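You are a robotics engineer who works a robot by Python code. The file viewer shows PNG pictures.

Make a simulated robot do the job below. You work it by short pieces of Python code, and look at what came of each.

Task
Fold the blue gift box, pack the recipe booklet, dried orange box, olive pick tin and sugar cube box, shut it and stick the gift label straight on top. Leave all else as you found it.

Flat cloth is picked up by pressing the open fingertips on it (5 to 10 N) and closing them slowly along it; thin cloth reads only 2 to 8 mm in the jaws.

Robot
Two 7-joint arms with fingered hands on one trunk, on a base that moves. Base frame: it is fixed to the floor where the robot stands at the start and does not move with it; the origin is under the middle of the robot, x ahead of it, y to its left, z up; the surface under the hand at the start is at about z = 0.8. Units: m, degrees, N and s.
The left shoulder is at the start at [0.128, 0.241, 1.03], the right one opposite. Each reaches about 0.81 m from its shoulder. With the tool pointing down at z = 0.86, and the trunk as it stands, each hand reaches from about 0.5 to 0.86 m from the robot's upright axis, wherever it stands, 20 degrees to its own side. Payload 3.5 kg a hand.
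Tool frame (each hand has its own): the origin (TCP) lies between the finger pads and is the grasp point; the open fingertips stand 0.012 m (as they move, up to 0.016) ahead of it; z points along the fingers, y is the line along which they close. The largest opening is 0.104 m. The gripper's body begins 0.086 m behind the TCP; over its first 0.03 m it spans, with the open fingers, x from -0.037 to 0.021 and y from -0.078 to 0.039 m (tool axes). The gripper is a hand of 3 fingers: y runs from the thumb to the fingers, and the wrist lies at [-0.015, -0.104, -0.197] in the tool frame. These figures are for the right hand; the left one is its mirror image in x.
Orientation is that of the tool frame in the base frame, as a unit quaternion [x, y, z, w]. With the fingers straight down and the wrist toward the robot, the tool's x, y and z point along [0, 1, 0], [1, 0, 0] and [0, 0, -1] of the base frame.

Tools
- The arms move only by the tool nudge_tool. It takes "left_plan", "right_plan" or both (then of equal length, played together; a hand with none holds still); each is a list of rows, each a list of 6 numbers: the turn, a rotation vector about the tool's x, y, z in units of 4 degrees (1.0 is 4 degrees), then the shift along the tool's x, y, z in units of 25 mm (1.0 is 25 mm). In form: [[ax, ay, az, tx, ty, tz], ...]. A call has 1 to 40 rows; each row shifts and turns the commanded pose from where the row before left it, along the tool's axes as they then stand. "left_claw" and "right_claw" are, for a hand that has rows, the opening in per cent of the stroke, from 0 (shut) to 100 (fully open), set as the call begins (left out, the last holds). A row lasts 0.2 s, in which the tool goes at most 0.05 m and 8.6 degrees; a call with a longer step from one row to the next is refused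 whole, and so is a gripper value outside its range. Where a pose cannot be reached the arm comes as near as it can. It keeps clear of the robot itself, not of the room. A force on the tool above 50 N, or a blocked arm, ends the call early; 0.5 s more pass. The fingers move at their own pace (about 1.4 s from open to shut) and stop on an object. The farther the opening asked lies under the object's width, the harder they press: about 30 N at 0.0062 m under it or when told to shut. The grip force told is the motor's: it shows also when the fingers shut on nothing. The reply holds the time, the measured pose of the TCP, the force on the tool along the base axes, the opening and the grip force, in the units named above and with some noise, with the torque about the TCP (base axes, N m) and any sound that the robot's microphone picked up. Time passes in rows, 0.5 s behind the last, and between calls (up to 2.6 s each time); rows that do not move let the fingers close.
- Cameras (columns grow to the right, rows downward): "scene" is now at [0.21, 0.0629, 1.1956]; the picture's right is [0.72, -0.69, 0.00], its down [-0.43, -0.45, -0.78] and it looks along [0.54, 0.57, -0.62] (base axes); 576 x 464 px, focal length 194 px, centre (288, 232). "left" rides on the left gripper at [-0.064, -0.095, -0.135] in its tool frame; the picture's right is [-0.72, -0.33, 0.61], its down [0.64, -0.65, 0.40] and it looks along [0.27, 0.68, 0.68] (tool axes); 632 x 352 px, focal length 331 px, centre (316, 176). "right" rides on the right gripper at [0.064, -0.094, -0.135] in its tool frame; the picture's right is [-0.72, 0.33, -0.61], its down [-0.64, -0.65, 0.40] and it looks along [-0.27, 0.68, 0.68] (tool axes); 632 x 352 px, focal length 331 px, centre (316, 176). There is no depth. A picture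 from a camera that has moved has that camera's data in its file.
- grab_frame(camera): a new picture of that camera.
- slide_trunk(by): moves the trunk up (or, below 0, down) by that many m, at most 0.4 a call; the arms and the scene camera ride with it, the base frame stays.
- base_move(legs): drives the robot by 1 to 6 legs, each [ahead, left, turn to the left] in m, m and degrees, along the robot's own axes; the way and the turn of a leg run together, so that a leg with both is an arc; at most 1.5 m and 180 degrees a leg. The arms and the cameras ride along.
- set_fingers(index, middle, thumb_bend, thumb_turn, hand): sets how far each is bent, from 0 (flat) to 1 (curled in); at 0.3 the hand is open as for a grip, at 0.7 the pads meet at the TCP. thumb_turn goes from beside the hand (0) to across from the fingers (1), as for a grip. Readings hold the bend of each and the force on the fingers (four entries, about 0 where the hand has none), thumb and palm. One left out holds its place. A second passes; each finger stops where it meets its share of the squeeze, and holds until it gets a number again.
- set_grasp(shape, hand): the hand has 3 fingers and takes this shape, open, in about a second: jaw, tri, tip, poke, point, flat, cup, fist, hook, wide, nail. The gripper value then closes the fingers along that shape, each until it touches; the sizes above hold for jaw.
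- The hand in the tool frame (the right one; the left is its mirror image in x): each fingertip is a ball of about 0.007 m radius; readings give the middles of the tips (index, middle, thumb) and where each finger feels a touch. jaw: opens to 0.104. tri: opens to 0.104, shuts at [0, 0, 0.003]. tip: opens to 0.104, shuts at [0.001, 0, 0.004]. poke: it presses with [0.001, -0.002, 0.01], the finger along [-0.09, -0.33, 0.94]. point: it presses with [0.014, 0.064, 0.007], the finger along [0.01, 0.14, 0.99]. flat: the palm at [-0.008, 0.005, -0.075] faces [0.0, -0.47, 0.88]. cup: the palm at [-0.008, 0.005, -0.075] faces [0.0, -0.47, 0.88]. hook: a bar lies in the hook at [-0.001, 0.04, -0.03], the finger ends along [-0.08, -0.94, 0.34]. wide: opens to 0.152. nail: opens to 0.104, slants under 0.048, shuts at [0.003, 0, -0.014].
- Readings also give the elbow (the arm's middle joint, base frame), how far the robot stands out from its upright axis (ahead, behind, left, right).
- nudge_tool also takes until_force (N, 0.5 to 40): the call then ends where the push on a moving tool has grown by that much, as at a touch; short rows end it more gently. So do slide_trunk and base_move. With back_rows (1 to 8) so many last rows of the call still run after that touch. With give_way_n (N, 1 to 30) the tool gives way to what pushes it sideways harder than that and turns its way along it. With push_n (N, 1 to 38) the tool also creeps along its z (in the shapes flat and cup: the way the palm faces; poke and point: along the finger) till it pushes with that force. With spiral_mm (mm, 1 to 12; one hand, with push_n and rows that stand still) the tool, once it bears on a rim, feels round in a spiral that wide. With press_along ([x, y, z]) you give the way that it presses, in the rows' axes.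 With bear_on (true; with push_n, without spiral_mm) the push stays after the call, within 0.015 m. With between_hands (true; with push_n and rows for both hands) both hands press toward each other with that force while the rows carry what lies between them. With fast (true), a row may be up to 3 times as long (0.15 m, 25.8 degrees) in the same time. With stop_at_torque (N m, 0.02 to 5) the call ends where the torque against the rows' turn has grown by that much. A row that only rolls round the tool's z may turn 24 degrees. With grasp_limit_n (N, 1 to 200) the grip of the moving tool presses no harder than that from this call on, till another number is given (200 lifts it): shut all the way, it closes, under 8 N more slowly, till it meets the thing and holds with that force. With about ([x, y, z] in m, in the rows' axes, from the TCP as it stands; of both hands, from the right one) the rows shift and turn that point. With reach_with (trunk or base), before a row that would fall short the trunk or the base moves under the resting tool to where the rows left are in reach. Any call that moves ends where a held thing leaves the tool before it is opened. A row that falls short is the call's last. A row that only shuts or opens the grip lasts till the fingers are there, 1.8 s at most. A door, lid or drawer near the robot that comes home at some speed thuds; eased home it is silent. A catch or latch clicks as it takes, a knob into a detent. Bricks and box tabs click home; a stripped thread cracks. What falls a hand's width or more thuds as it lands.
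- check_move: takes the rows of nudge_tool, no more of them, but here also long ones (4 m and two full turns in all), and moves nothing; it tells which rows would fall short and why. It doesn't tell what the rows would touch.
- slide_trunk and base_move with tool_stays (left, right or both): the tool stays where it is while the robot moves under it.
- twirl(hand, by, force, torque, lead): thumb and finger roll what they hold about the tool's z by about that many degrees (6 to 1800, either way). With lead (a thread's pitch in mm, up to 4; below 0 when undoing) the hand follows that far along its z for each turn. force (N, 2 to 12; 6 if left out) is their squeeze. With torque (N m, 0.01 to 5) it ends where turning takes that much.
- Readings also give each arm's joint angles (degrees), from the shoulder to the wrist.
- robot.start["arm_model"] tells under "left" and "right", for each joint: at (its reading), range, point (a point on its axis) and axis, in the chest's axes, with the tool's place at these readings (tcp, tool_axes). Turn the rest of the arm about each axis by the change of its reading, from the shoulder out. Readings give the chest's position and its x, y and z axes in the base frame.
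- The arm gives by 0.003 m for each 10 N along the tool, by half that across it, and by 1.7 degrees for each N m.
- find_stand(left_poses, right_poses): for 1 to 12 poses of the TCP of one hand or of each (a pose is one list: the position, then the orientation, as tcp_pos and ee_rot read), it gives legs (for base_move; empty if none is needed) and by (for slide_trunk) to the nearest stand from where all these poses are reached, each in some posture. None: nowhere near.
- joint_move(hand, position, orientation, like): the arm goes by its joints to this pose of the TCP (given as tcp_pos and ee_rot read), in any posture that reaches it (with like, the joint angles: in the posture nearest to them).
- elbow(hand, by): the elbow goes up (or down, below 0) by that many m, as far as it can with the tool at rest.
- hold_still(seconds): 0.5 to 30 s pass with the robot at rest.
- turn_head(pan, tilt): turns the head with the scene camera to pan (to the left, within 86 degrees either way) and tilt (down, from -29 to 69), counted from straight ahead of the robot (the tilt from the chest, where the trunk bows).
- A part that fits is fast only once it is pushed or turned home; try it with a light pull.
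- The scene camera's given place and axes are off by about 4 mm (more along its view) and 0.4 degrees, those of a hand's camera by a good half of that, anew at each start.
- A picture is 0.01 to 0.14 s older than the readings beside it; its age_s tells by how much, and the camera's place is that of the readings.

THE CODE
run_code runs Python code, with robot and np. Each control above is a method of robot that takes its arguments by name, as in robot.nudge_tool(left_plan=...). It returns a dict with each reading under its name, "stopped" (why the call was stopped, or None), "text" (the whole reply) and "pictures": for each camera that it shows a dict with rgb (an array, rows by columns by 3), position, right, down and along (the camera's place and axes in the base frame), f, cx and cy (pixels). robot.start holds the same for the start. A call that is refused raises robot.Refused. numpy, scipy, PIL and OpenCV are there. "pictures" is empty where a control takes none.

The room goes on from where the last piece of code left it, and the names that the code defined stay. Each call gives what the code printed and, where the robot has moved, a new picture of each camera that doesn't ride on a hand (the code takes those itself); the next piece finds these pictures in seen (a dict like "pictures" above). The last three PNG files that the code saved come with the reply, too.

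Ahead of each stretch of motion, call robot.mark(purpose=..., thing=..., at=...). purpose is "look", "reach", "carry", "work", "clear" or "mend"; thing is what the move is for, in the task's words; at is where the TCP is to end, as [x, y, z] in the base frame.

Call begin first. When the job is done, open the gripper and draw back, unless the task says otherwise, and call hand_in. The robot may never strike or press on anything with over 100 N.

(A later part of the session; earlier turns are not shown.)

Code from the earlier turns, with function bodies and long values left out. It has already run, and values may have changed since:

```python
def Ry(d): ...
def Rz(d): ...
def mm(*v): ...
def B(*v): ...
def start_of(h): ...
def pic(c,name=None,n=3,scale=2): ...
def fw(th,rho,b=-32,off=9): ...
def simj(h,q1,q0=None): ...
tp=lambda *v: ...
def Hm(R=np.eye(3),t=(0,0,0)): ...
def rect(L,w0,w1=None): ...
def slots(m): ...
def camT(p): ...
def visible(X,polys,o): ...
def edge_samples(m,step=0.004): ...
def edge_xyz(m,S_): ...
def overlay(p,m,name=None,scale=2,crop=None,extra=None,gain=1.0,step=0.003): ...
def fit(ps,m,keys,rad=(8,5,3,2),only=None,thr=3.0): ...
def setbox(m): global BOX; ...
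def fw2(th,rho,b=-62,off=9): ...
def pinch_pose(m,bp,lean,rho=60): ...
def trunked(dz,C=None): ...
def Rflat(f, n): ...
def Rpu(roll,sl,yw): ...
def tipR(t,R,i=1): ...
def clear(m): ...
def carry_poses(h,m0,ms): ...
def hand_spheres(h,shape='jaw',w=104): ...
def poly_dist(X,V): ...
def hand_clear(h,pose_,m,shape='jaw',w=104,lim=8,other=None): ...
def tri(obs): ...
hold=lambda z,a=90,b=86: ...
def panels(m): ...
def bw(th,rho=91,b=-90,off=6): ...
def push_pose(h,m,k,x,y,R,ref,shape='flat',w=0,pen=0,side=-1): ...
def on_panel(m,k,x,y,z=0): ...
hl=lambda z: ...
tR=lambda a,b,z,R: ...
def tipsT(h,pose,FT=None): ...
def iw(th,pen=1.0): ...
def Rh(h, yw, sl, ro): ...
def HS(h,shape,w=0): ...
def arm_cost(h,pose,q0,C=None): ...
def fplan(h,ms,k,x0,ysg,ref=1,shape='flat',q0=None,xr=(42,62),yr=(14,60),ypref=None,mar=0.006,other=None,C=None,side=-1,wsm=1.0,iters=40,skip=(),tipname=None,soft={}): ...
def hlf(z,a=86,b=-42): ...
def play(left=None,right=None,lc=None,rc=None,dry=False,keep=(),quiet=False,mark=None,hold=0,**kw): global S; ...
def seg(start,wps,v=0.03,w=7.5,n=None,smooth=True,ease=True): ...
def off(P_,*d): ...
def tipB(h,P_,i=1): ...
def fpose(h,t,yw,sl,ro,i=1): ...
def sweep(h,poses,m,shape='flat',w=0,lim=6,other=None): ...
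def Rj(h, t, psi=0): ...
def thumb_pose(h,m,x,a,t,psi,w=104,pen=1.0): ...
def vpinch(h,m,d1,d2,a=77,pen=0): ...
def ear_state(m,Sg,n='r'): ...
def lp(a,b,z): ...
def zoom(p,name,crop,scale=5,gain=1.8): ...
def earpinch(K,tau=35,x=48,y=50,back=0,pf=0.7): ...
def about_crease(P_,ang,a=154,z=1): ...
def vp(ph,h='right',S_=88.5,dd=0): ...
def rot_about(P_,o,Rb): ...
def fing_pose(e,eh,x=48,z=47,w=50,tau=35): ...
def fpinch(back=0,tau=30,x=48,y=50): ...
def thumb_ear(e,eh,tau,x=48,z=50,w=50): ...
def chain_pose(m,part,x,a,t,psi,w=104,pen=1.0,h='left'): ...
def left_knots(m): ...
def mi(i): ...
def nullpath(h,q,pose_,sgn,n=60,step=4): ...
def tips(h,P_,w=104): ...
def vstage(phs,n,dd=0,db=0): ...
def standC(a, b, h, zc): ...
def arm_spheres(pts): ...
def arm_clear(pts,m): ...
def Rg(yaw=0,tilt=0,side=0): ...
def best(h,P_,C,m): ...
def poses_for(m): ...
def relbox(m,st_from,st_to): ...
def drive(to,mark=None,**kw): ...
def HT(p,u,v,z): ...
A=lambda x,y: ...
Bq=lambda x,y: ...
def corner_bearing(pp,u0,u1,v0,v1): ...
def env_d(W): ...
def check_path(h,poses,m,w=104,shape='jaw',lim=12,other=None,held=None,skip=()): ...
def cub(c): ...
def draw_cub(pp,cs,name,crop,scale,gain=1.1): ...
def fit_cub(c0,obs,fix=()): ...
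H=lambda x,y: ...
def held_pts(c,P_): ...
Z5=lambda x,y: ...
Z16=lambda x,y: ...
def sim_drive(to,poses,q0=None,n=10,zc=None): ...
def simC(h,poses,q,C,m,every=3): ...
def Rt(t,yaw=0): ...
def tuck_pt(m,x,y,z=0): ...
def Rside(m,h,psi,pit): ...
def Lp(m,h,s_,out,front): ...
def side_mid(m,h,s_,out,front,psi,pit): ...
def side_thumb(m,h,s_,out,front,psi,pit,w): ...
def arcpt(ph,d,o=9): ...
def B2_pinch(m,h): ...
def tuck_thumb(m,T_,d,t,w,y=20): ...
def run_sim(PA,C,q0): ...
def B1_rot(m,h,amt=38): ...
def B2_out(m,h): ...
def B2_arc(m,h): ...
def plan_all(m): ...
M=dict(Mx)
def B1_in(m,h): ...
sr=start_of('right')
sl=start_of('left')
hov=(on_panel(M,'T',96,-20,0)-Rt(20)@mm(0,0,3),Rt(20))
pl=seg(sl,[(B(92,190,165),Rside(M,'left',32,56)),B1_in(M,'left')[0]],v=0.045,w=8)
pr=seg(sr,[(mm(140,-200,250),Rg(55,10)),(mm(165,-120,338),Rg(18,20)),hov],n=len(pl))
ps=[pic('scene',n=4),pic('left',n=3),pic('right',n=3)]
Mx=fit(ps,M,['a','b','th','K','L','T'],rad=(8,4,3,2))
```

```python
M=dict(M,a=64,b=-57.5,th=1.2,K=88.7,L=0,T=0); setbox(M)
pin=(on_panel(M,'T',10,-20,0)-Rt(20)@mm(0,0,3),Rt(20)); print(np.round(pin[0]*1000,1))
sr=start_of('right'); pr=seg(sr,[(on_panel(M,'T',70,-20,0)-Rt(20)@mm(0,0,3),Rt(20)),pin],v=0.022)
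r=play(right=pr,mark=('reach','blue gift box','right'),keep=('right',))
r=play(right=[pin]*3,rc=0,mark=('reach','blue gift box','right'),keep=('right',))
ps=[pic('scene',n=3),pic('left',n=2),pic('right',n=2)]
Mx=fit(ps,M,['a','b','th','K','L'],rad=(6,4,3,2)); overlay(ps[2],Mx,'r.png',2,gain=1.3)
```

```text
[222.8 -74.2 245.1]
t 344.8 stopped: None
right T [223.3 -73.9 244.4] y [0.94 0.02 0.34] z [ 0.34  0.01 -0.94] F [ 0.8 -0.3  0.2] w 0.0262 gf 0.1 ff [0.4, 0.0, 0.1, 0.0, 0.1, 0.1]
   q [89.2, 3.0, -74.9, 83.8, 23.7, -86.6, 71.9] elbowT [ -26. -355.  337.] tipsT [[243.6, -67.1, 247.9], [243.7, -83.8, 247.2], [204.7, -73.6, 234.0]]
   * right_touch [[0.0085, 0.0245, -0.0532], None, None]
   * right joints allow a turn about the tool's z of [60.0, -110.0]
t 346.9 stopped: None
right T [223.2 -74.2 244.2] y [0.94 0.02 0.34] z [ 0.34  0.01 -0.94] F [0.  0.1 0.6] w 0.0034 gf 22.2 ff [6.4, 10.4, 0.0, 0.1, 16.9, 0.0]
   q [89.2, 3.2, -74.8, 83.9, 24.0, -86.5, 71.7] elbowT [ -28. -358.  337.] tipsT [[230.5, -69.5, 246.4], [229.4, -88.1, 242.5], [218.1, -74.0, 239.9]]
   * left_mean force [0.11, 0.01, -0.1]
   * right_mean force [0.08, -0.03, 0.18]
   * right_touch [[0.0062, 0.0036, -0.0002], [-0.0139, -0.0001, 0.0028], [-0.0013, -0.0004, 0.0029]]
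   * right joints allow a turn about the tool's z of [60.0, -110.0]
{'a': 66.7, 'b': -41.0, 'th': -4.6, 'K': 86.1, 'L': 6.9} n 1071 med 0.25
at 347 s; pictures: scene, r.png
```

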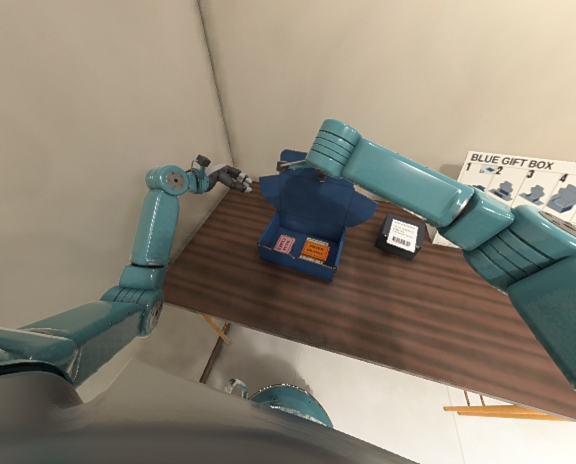

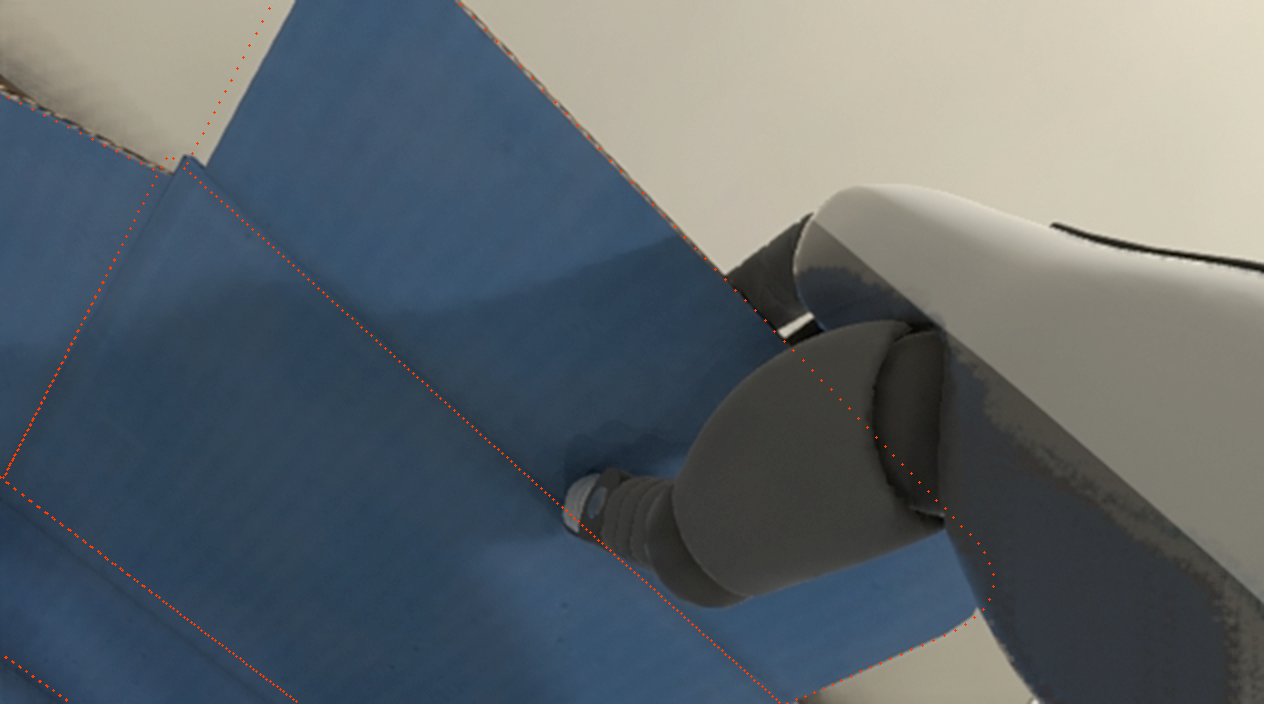

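```python
m0=dict(M,a=70,b=-42,th=-4.6,piv=0,tilt=0.5)
Ma=fit(ps,m0,['a','b','th','tilt','L','T'],rad=(8,5,3,2))
Mb=fit(ps[:1],m0,['a','b','th','tilt','L'],rad=(8,5,3,2))
overlay(ps[0],Ma,'s.png',6,(235,140,395,300)); overlay(ps[1],Ma,'l.png',2,gain=1.3); overlay(ps[2],Ma,'r.png',2,gain=1.3)
```

```text
{'a': 68.9, 'b': -39.4, 'th': -5.2, 'tilt': -1.0, 'L': 3.0, 'T': 1.6} n 1086 med 0.2
{'a': 68.8, 'b': -39.6, 'th': -5.8, 'tilt': -1.1, 'L': 3.4} n 976 med 0.17
at 347 s; pictures: s.png, l.png, r.png
```

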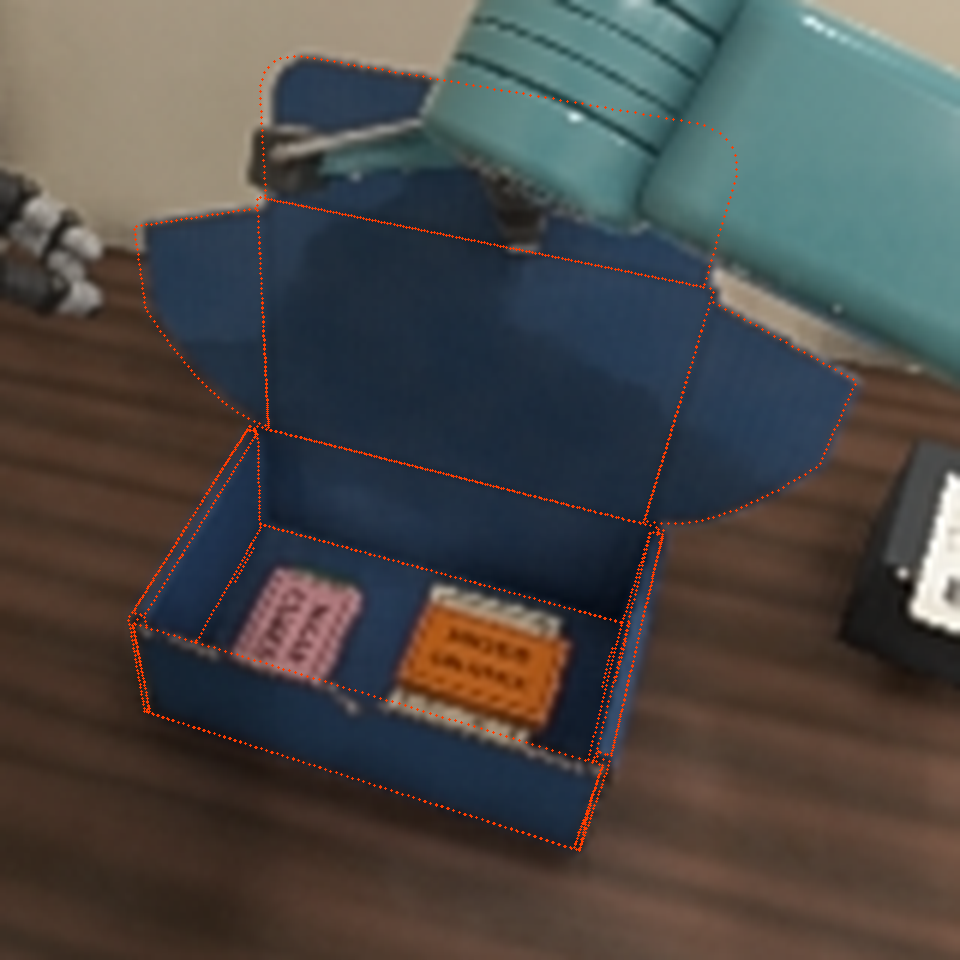

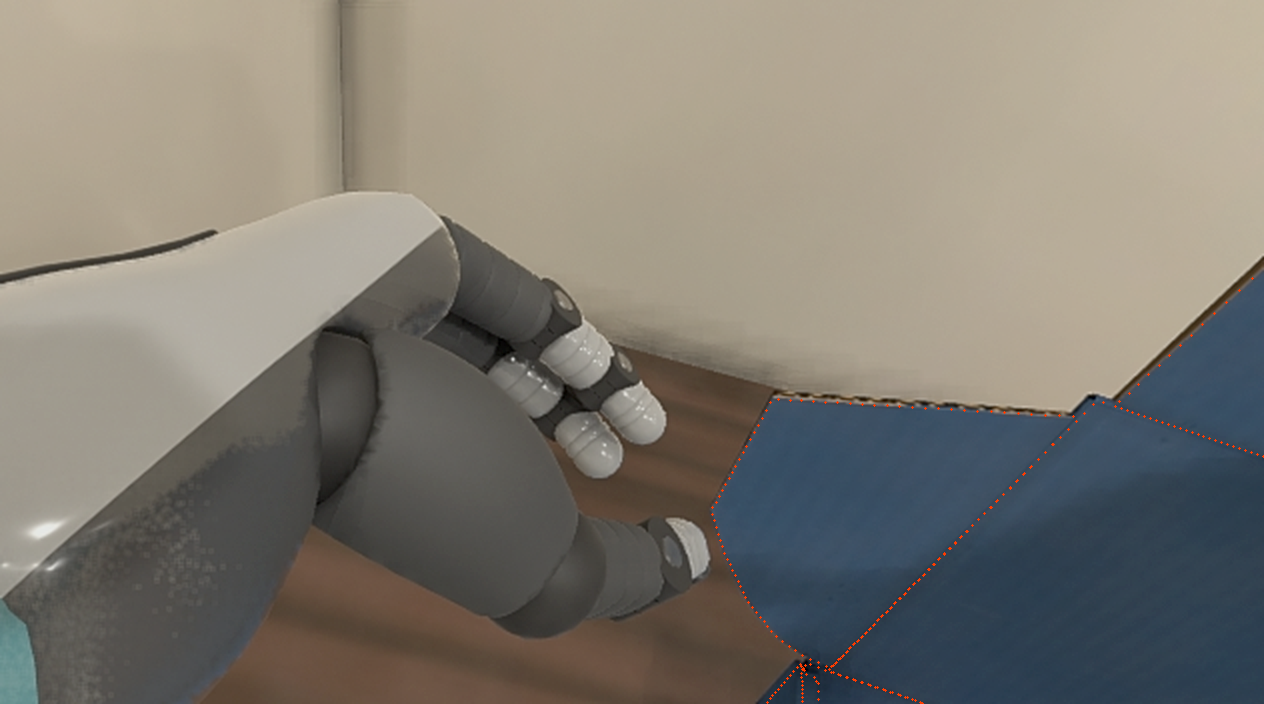

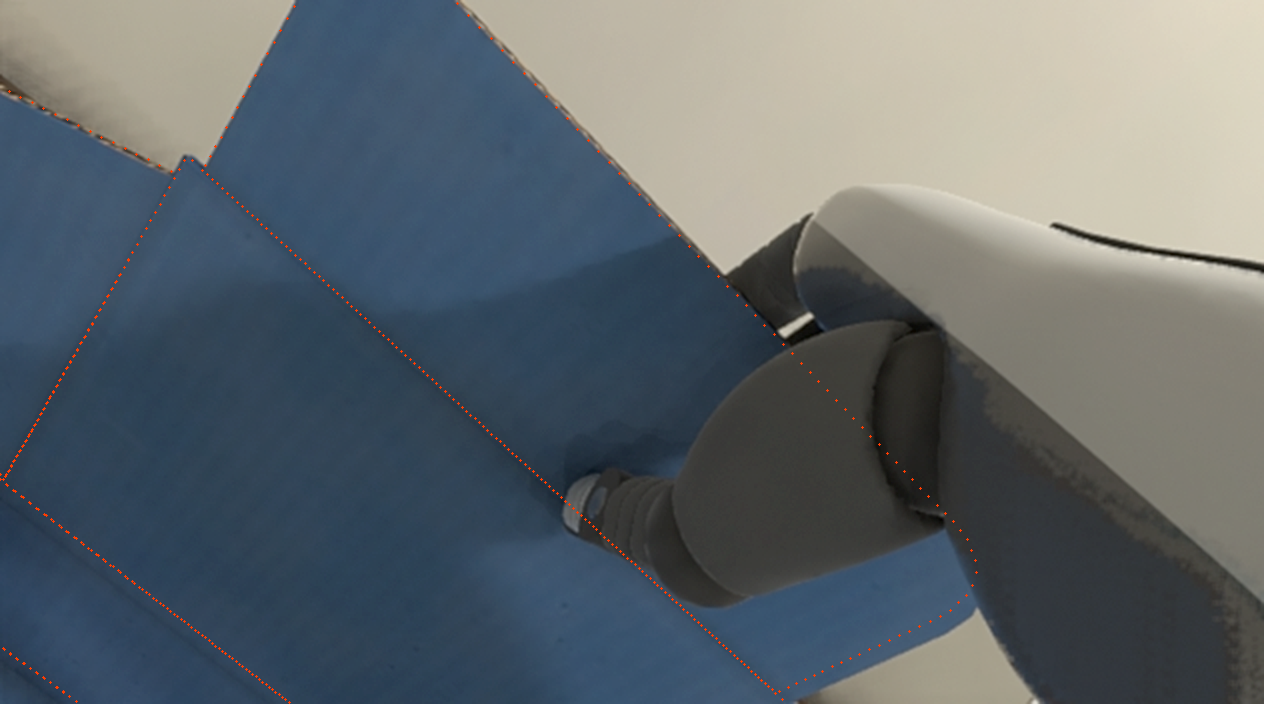

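```python
M=dict(Ma,tilt=0,L=2,T=1.6); setbox(M)
sr=start_of('right'); p0=off(sr,0,0,-4.5); cre=on_panel(M,'T',0,-20,0)+mm(0,0,-3)
print(np.round(cre*1000,1),np.round(sr[0]*1000,1))
pr=[off(sr,0,0,-2.5),p0]+[rot_about(p0,cre,Ry(-a_)) for a_ in (3,7,11,15,19,23)]
r=play(right=pr,mark=('work','blue gift box','right'),keep=('right',))
ps=[pic('scene',n=3),pic('left',n=2),pic('right',n=2)]
Mx=fit(ps,dict(M,T=18),['a','b','th','L','T'],rad=(14,8,5,3,2)); overlay(ps[2],Mx,'r.png',2,gain=1.3); overlay(ps[1],Mx,'l.png',2,gain=1.3); overlay(ps[0],Mx,'s.png',5,(235,140,395,300))
```

```text
[220.4 -73.2 229.3] [222.8 -74.2 245.1]
t 348.9 stopped: None
right T [217.1 -73.3 241.1] y [0.74 0.04 0.67] z [ 0.67 -0.02 -0.74] F [-1.4 -0.2  3.3] w 0.0044 gf 21.7 ff [9.6, 10.8, 0.1, 0.1, 20.4, 0.0]
   q [85.9, 5.3, -87.1, 94.0, -1.8, -88.5, 84.4] elbowT [ -29. -364.  310.] tipsT [[223.9, -66.9, 245.3], [223.6, -84.9, 242.3], [214.1, -73.3, 235.2]]
   * right_touch [[0.0059, 0.0036, -0.0011], [-0.0115, 0.0006, 0.0029], [0.0001, -0.001, 0.0028]]
   * right joints allow a turn about the tool's z of [80.0, -80.0]
{'a': 74.1, 'b': -39.1, 'th': -4.9, 'L': 5.9, 'T': 20.1} n 975 med 0.34
at 349 s; pictures: scene, r.png, l.png, s.png
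```

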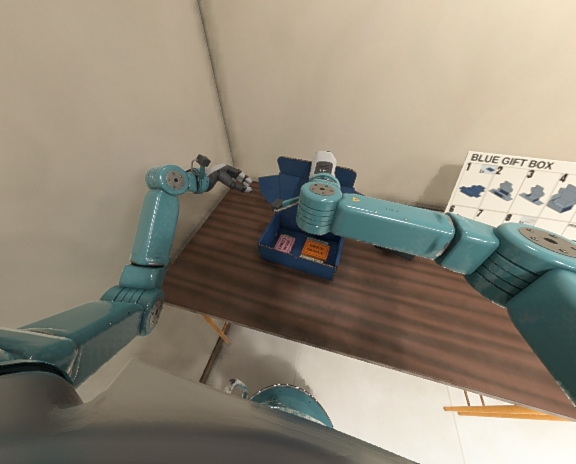

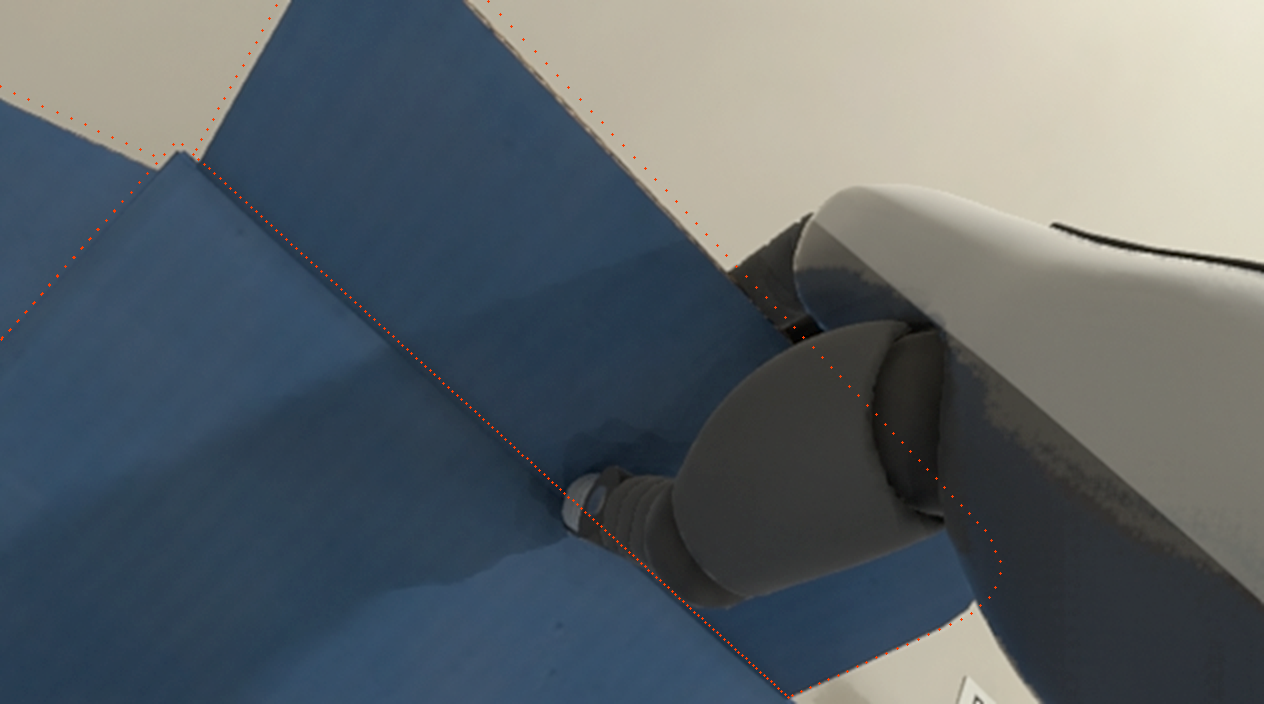

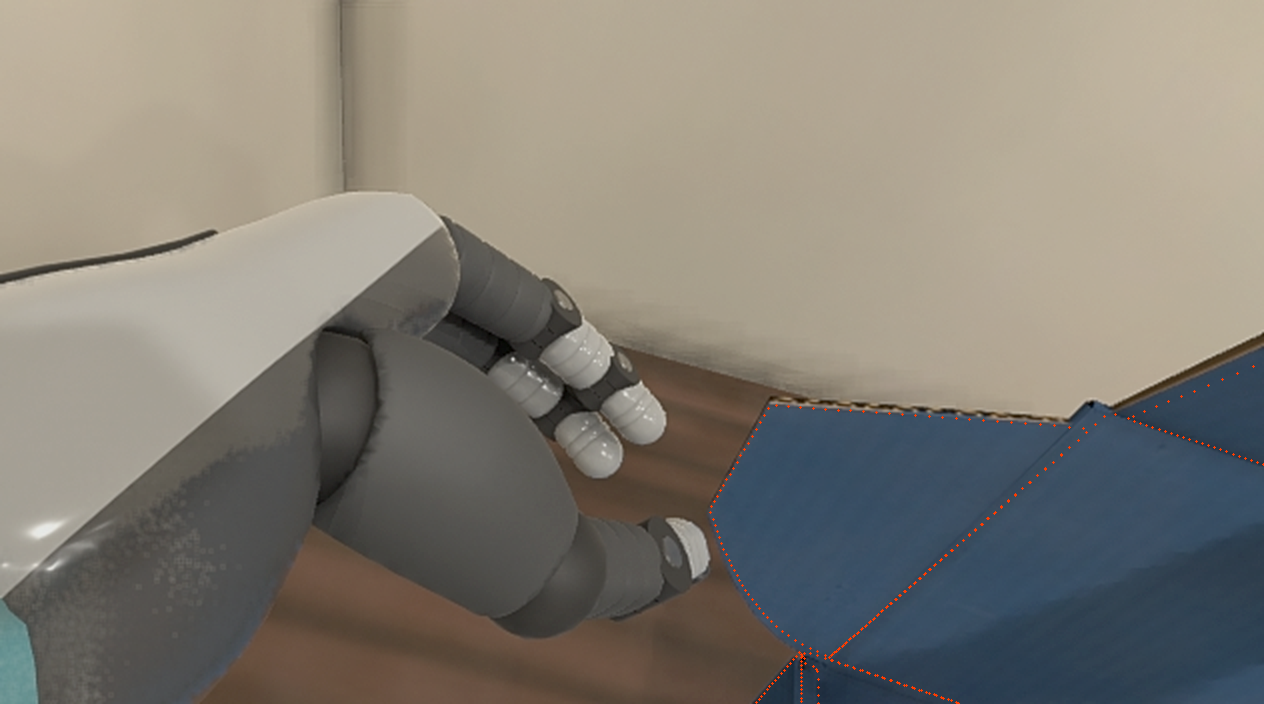

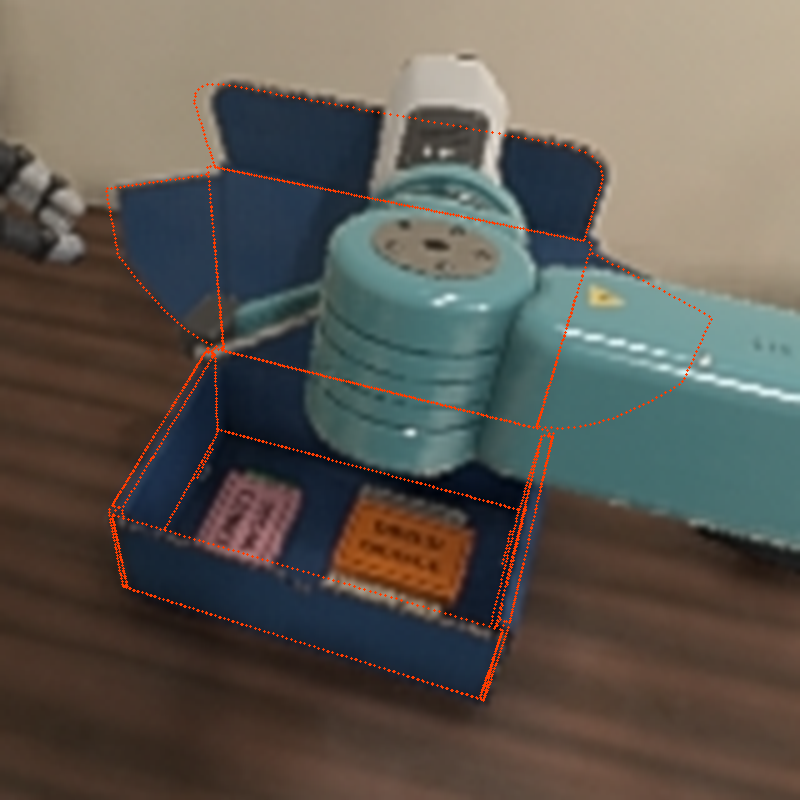

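```python
M=dict(Mx); setbox(M)
sr=start_of('right'); cre=on_panel(M,'T',0,-20,0)+mm(0,0,-3); print(np.round(cre*1000,1))
pr=[]
for t in np.linspace(0,1,7)[1:]:
    P_=rot_about(sr,cre,Ry(-30*t)); u=np.clip(t*1.3-0.3,0,1); P_=rot_about(P_,cre,Rz(5.5*u)); pr.append((P_[0]+mm(2*u,-7*u,3*min(1,2*t)),P_[1]))
r=play(right=pr,mark=('work','blue gift box','right'),keep=('right',))
ps=[pic('scene',n=3),pic('left',n=2),pic('right',n=2)]
Mx=fit(ps,dict(M,T=50,a=72,b=-59,th=0.5,L=3),['a','b','th','L','T'],rad=(14,8,5,3,2)); overlay(ps[2],Mx,'r.png',2,gain=1.3); overlay(ps[1],Mx,'l.png',2,gain=1.3); overlay(ps[0],Mx,'s.png',5,(235,140,395,300))
```

```text
[215.6 -71.3 228.8]
t 351.1 stopped: None
right T [213.7 -79.5 242.8] y [0.29 0.11 0.95] z [ 0.95  0.04 -0.3 ] F [-0.8  0.3  0.4] w 0.0044 gf 22.4 ff [8.2, 11.3, 0.0, 0.1, 20.0, 0.1]
   q [81.7, 8.1, -103.7, 92.2, -38.6, -88.2, 100.8] elbowT [ -38. -378.  283.] tipsT [[217.6, -73.1, 250.1], [220.0, -88.7, 247.0], [214.1, -79.7, 236.2]]
   * right_touch [[0.0103, 0.0227, -0.054], [-0.0104, 0.0012, 0.0032], [-0.0003, -0.0017, 0.0029]]
   * right joints allow a turn about the tool's z of [110.0, -120.0]
{'a': 79.0, 'b': -51.0, 'th': -3.2, 'L': 5.7, 'T': 48.8} n 601 med 0.34
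at 351 s; pictures: scene, r.png, l.png, s.png
```

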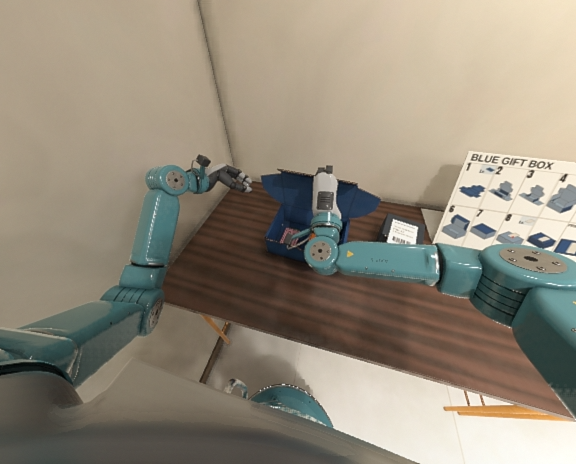

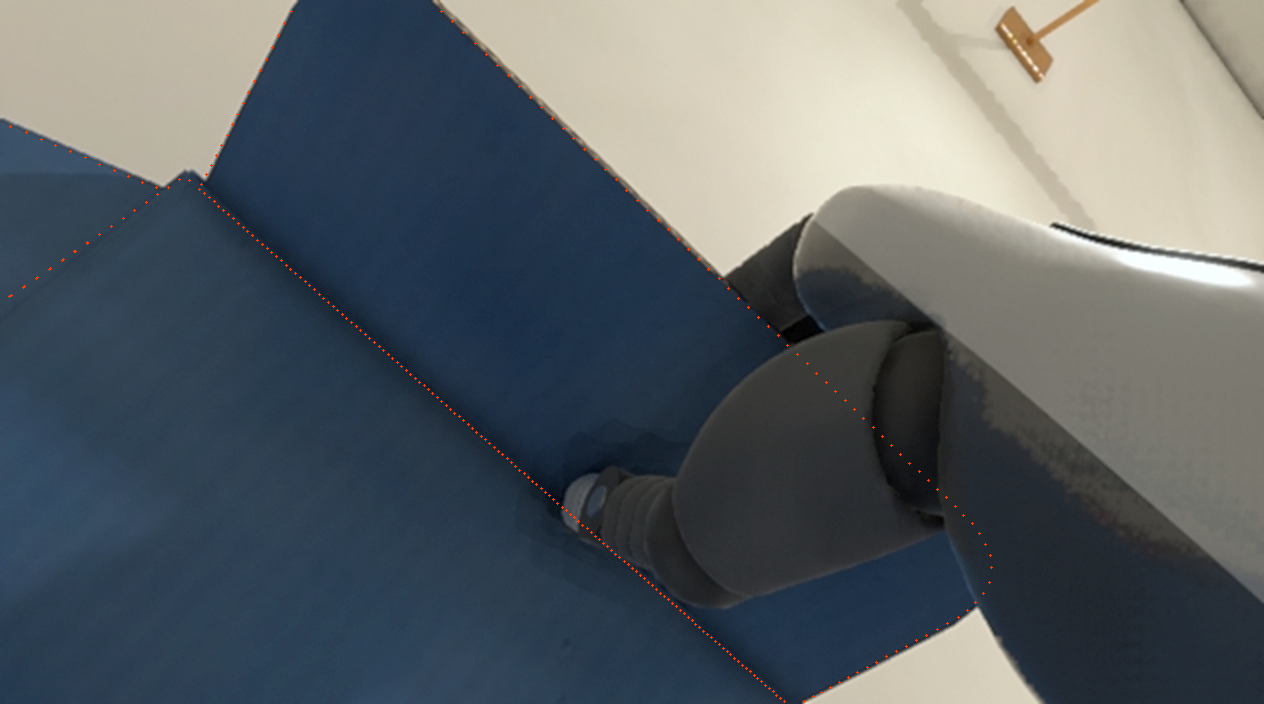

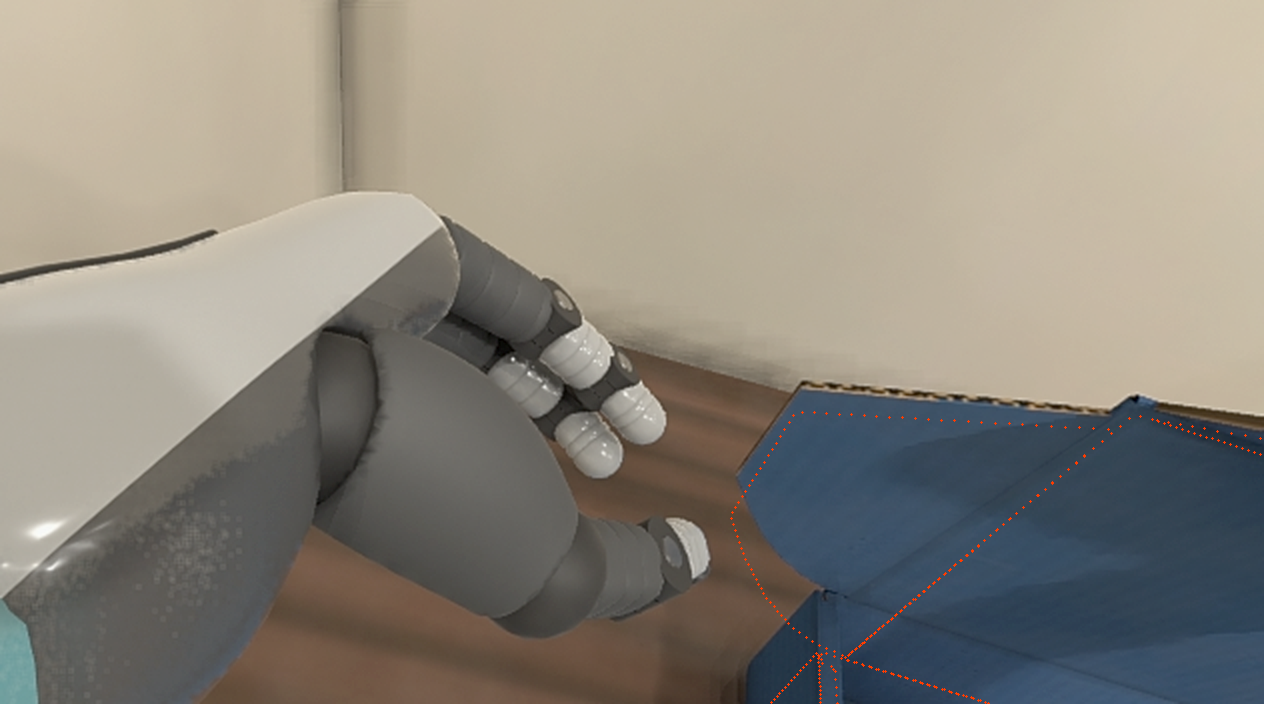

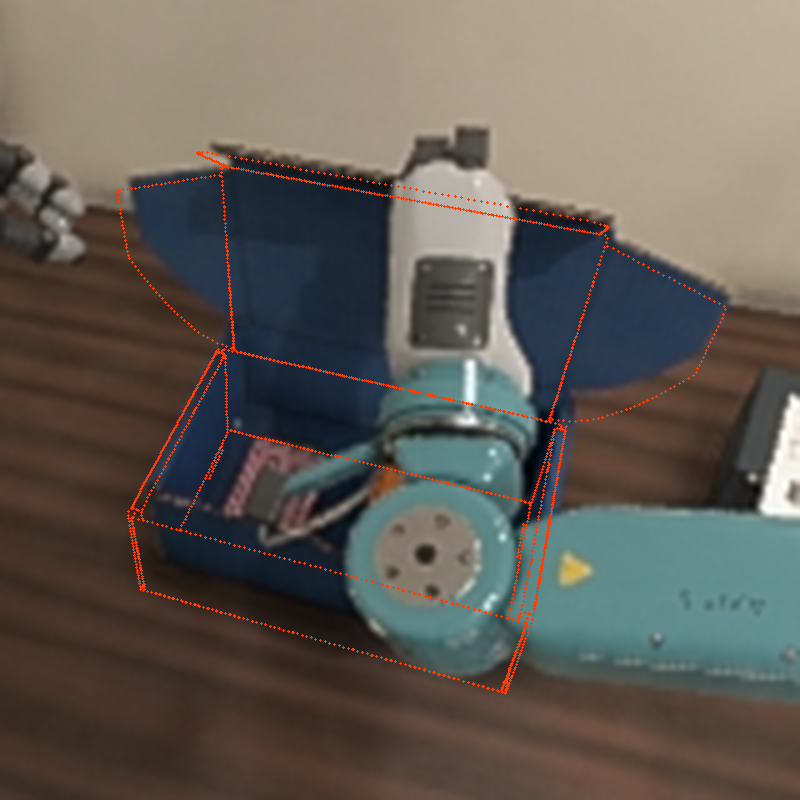

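```python
for a0,L0 in ((100,14),(108,18),(116,21)):
    Mx=fit(ps,dict(M,T=56-L0,a=a0,b=-52,th=-3,L=L0),['a','b','th','L','T'],rad=(10,6,4,3,2))
Mx=fit(ps,dict(M,T=40,a=106,b=-52,th=-3,L=17),['a','b','th','L','T'],rad=(10,6,4,3,2))
overlay(ps[2],Mx,'r.png',2,gain=1.3); overlay(ps[1],Mx,'l.png',2,gain=1.3); overlay(ps[0],Mx,'s.png',5,(235,140,395,300))
```

```text
{'a': 106.1, 'b': -51.8, 'th': -3.6, 'L': 13.1, 'T': 44.2} n 900 med 0.42
{'a': 105.6, 'b': -49.4, 'th': -4.5, 'L': 17.8, 'T': 29.8} n 775 med 0.39
{'a': 106.0, 'b': -51.5, 'th': -3.7, 'L': 12.2, 'T': 47.0} n 898 med 0.44
{'a': 106.1, 'b': -51.6, 'th': -3.7, 'L': 13.2, 'T': 43.7} n 908 med 0.42
at 351 s; pictures: r.png, l.png, s.png
```

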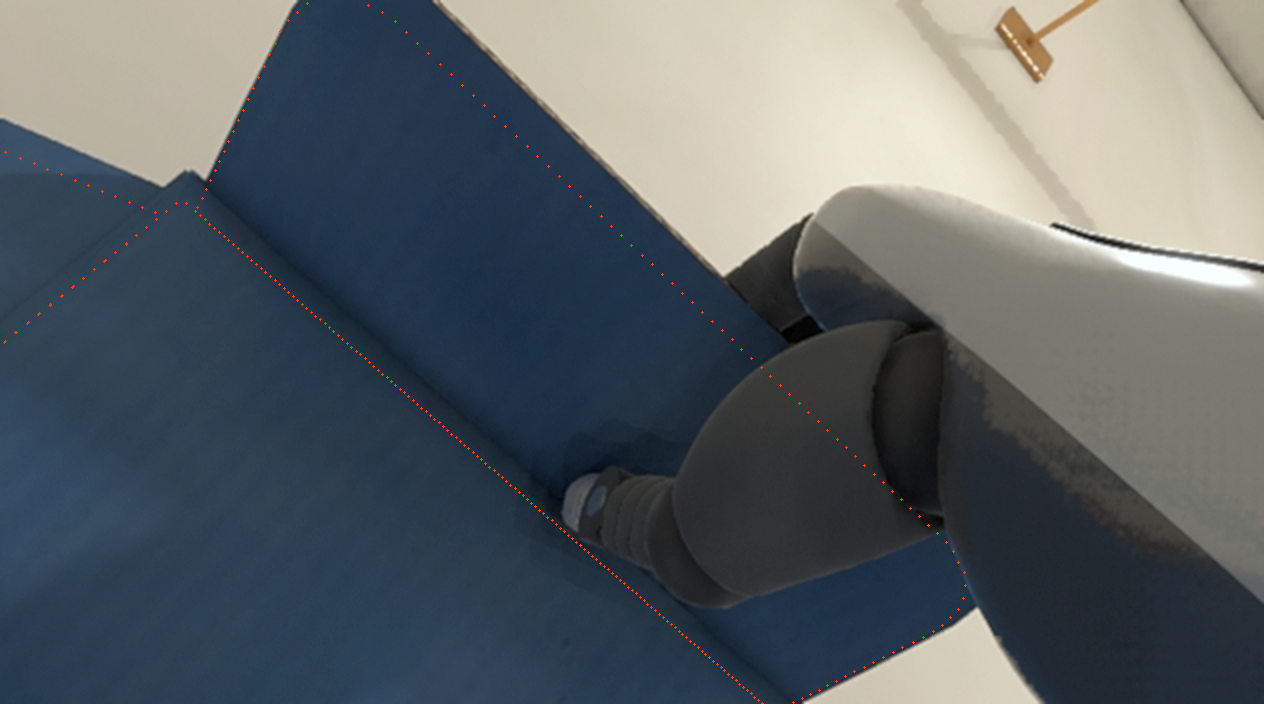

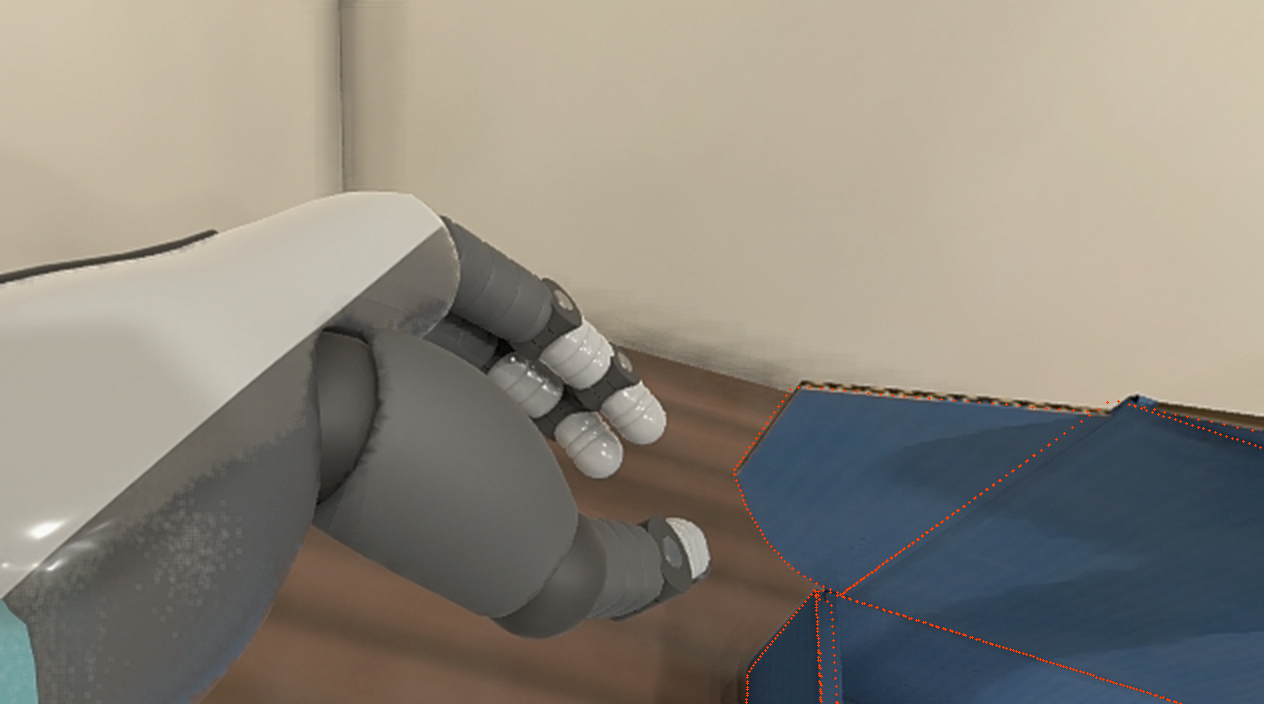

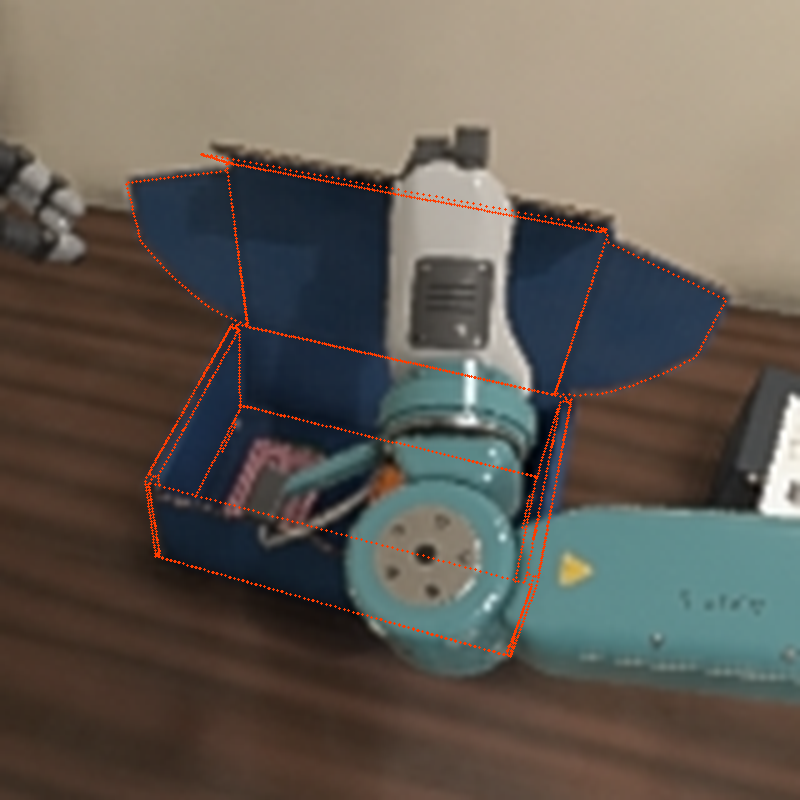

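```python
Mx=fit(ps,dict(Mx,tilt=1.5,piv=0),['a','b','th','L','T','tilt'],rad=(10,6,4,3,2)); M=dict(Mx); setbox(M)
sr=start_of('right'); cre=on_panel(M,'T',0,-20,0); print(np.round(cre*1000,1))
pr=[(lambda P_,u:(P_[0]+mm(9*u,0,-1*u),P_[1]))(rot_about(sr,cre,Ry(22*t)),t) for t in (0.1,0.3,0.55,0.8,1)]
r=play(right=pr,rc=34,mark=('clear','blue gift box','right'),keep=('right',))
ps=[pic('scene',n=3),pic('left',n=2),pic('right',n=2)]
Mx=fit(ps,dict(M,T=25,L=9,tilt=0),['a','b','th','L','T'],rad=(14,8,5,3,2)); overlay(ps[2],Mx,'r.png',2,gain=1.3); overlay(ps[1],Mx,'l.png',2,gain=1.3); overlay(ps[0],Mx,'s.png',5,(235,140,395,300))
```

```text
{'a': 104.8, 'b': -52.0, 'th': -3.4, 'L': 12.2, 'T': 42.7, 'tilt': 2.0} n 963 med 0.37
[222.9 -79.  233.8]
t 352.6 stopped: None
right T [226.9 -80.5 244.4] y [0.63 0.08 0.77] z [ 0.77  0.05 -0.63] F [ 0.5 -0.1  0.3] w 0.0442 gf 0.0 ff [0.4, 0.2, 0.0, 0.0, 0.0, 0.1]
   q [86.3, 10.2, -93.0, 96.5, -10.8, -81.6, 91.8] elbowT [ -35. -389.  313.] tipsT [[256.4, -70.7, 274.3], [247.2, -89.3, 261.5], [212.5, -81.4, 222.5]]
   * right_touch [[0.0084, 0.039, -0.0333], None, None]
   * right joints allow a turn about the tool's z of [110.0, -100.0]
{'a': 108.5, 'b': -52.7, 'th': -2.4, 'L': 8.2, 'T': 29.0} n 956 med 0.32
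at 353 s; pictures: scene, r.png, l.png, s.png
```

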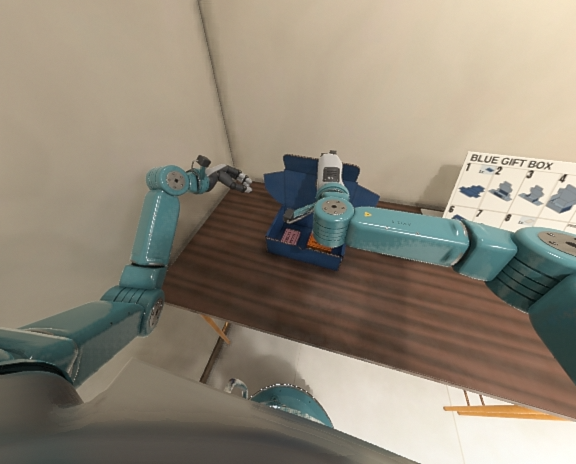

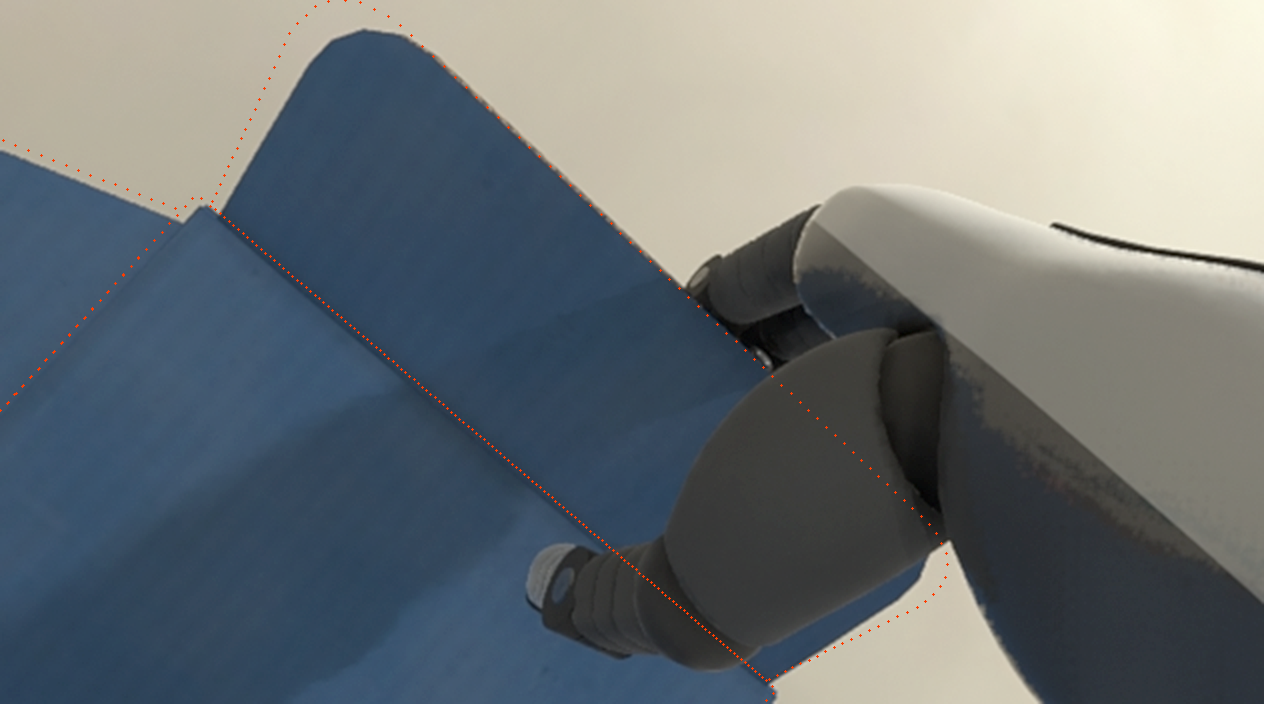

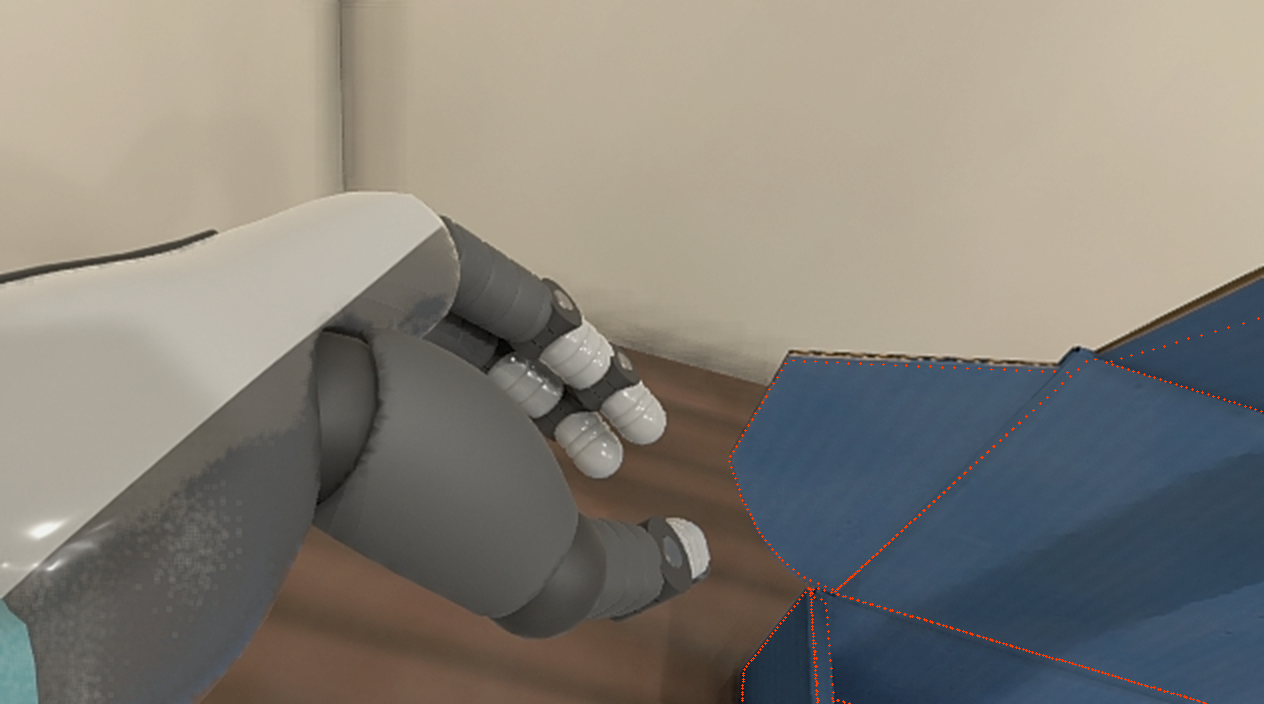

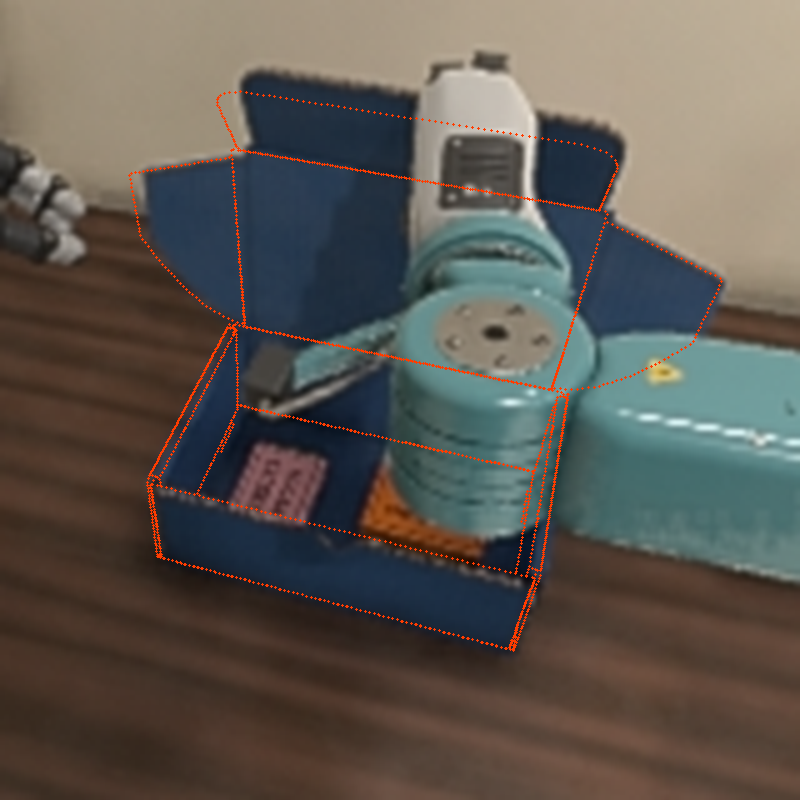

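```python
Mx=fit(ps,dict(Mx,T=18,L=6),['a','b','th','L','T'],rad=(8,5,3,2)); M=dict(Mx); setbox(M)
sr=start_of('right'); sl=start_of('left'); R0=sr[1]
pr=seg(sr,[(sr[0]+mm(-14,0,42),R0),(sr[0]+mm(-33,-6,96),Ry(4)@R0),(B(95,-150,318),Rt(42,32)),(B(118,-215,235),Rside(M,'right',32,44)),B1_in(M,'right')[0]],v=0.04,w=8)
pl=seg(sl,[B1_in(M,'left')[0]],n=len(pr))
print(len(pr)); check_path('right',pr,M,40,lim=12); check_path('left',pl,M,26,lim=12); play(left=pl,right=pr,dry=True)
```

```text
{'a': 107.5, 'b': -51.8, 'th': -2.8, 'L': 8.0, 'T': 21.0} n 966 med 0.33
18
right model: err 0.0000 q [ 63.  47. -66. 104.  13. -39. 124.] elbow [-136. -568.  257.] wrist [  57. -366.  256.]
  0 [221. -81. 265.] {'T-indextip': 11}
left model: err 0.0000 q [ 38.  20.   6.  87.  53. -58.  32.] elbow [-166.  224.  147.] wrist [ 89. 266. 256.]
left model: err 0.0000 q [ 38.  20.   6.  87.  53. -58.  32.] elbow [-166.  224.  147.] wrist [ 89. 266. 256.]
right model: err 0.0000 q [ 63.  47. -66. 104.  13. -39. 124.] elbow [-136. -568.  257.] wrist [  57. -366.  256.]
CHECK 18 rows: every row is in reach
left fingertips at the last pose, as now bent (base frame): [[0.576, 0.679, 0.982], [0.574, 0.688, 0.968], [0.539, 0.665, 0.973]]
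right fingertips at the last pose, as now bent (base frame): [[0.593, 0.261, 0.984], [0.585, 0.255, 0.969], [0.54, 0.28, 0.973]]
at 353 s; pictures: scene
```

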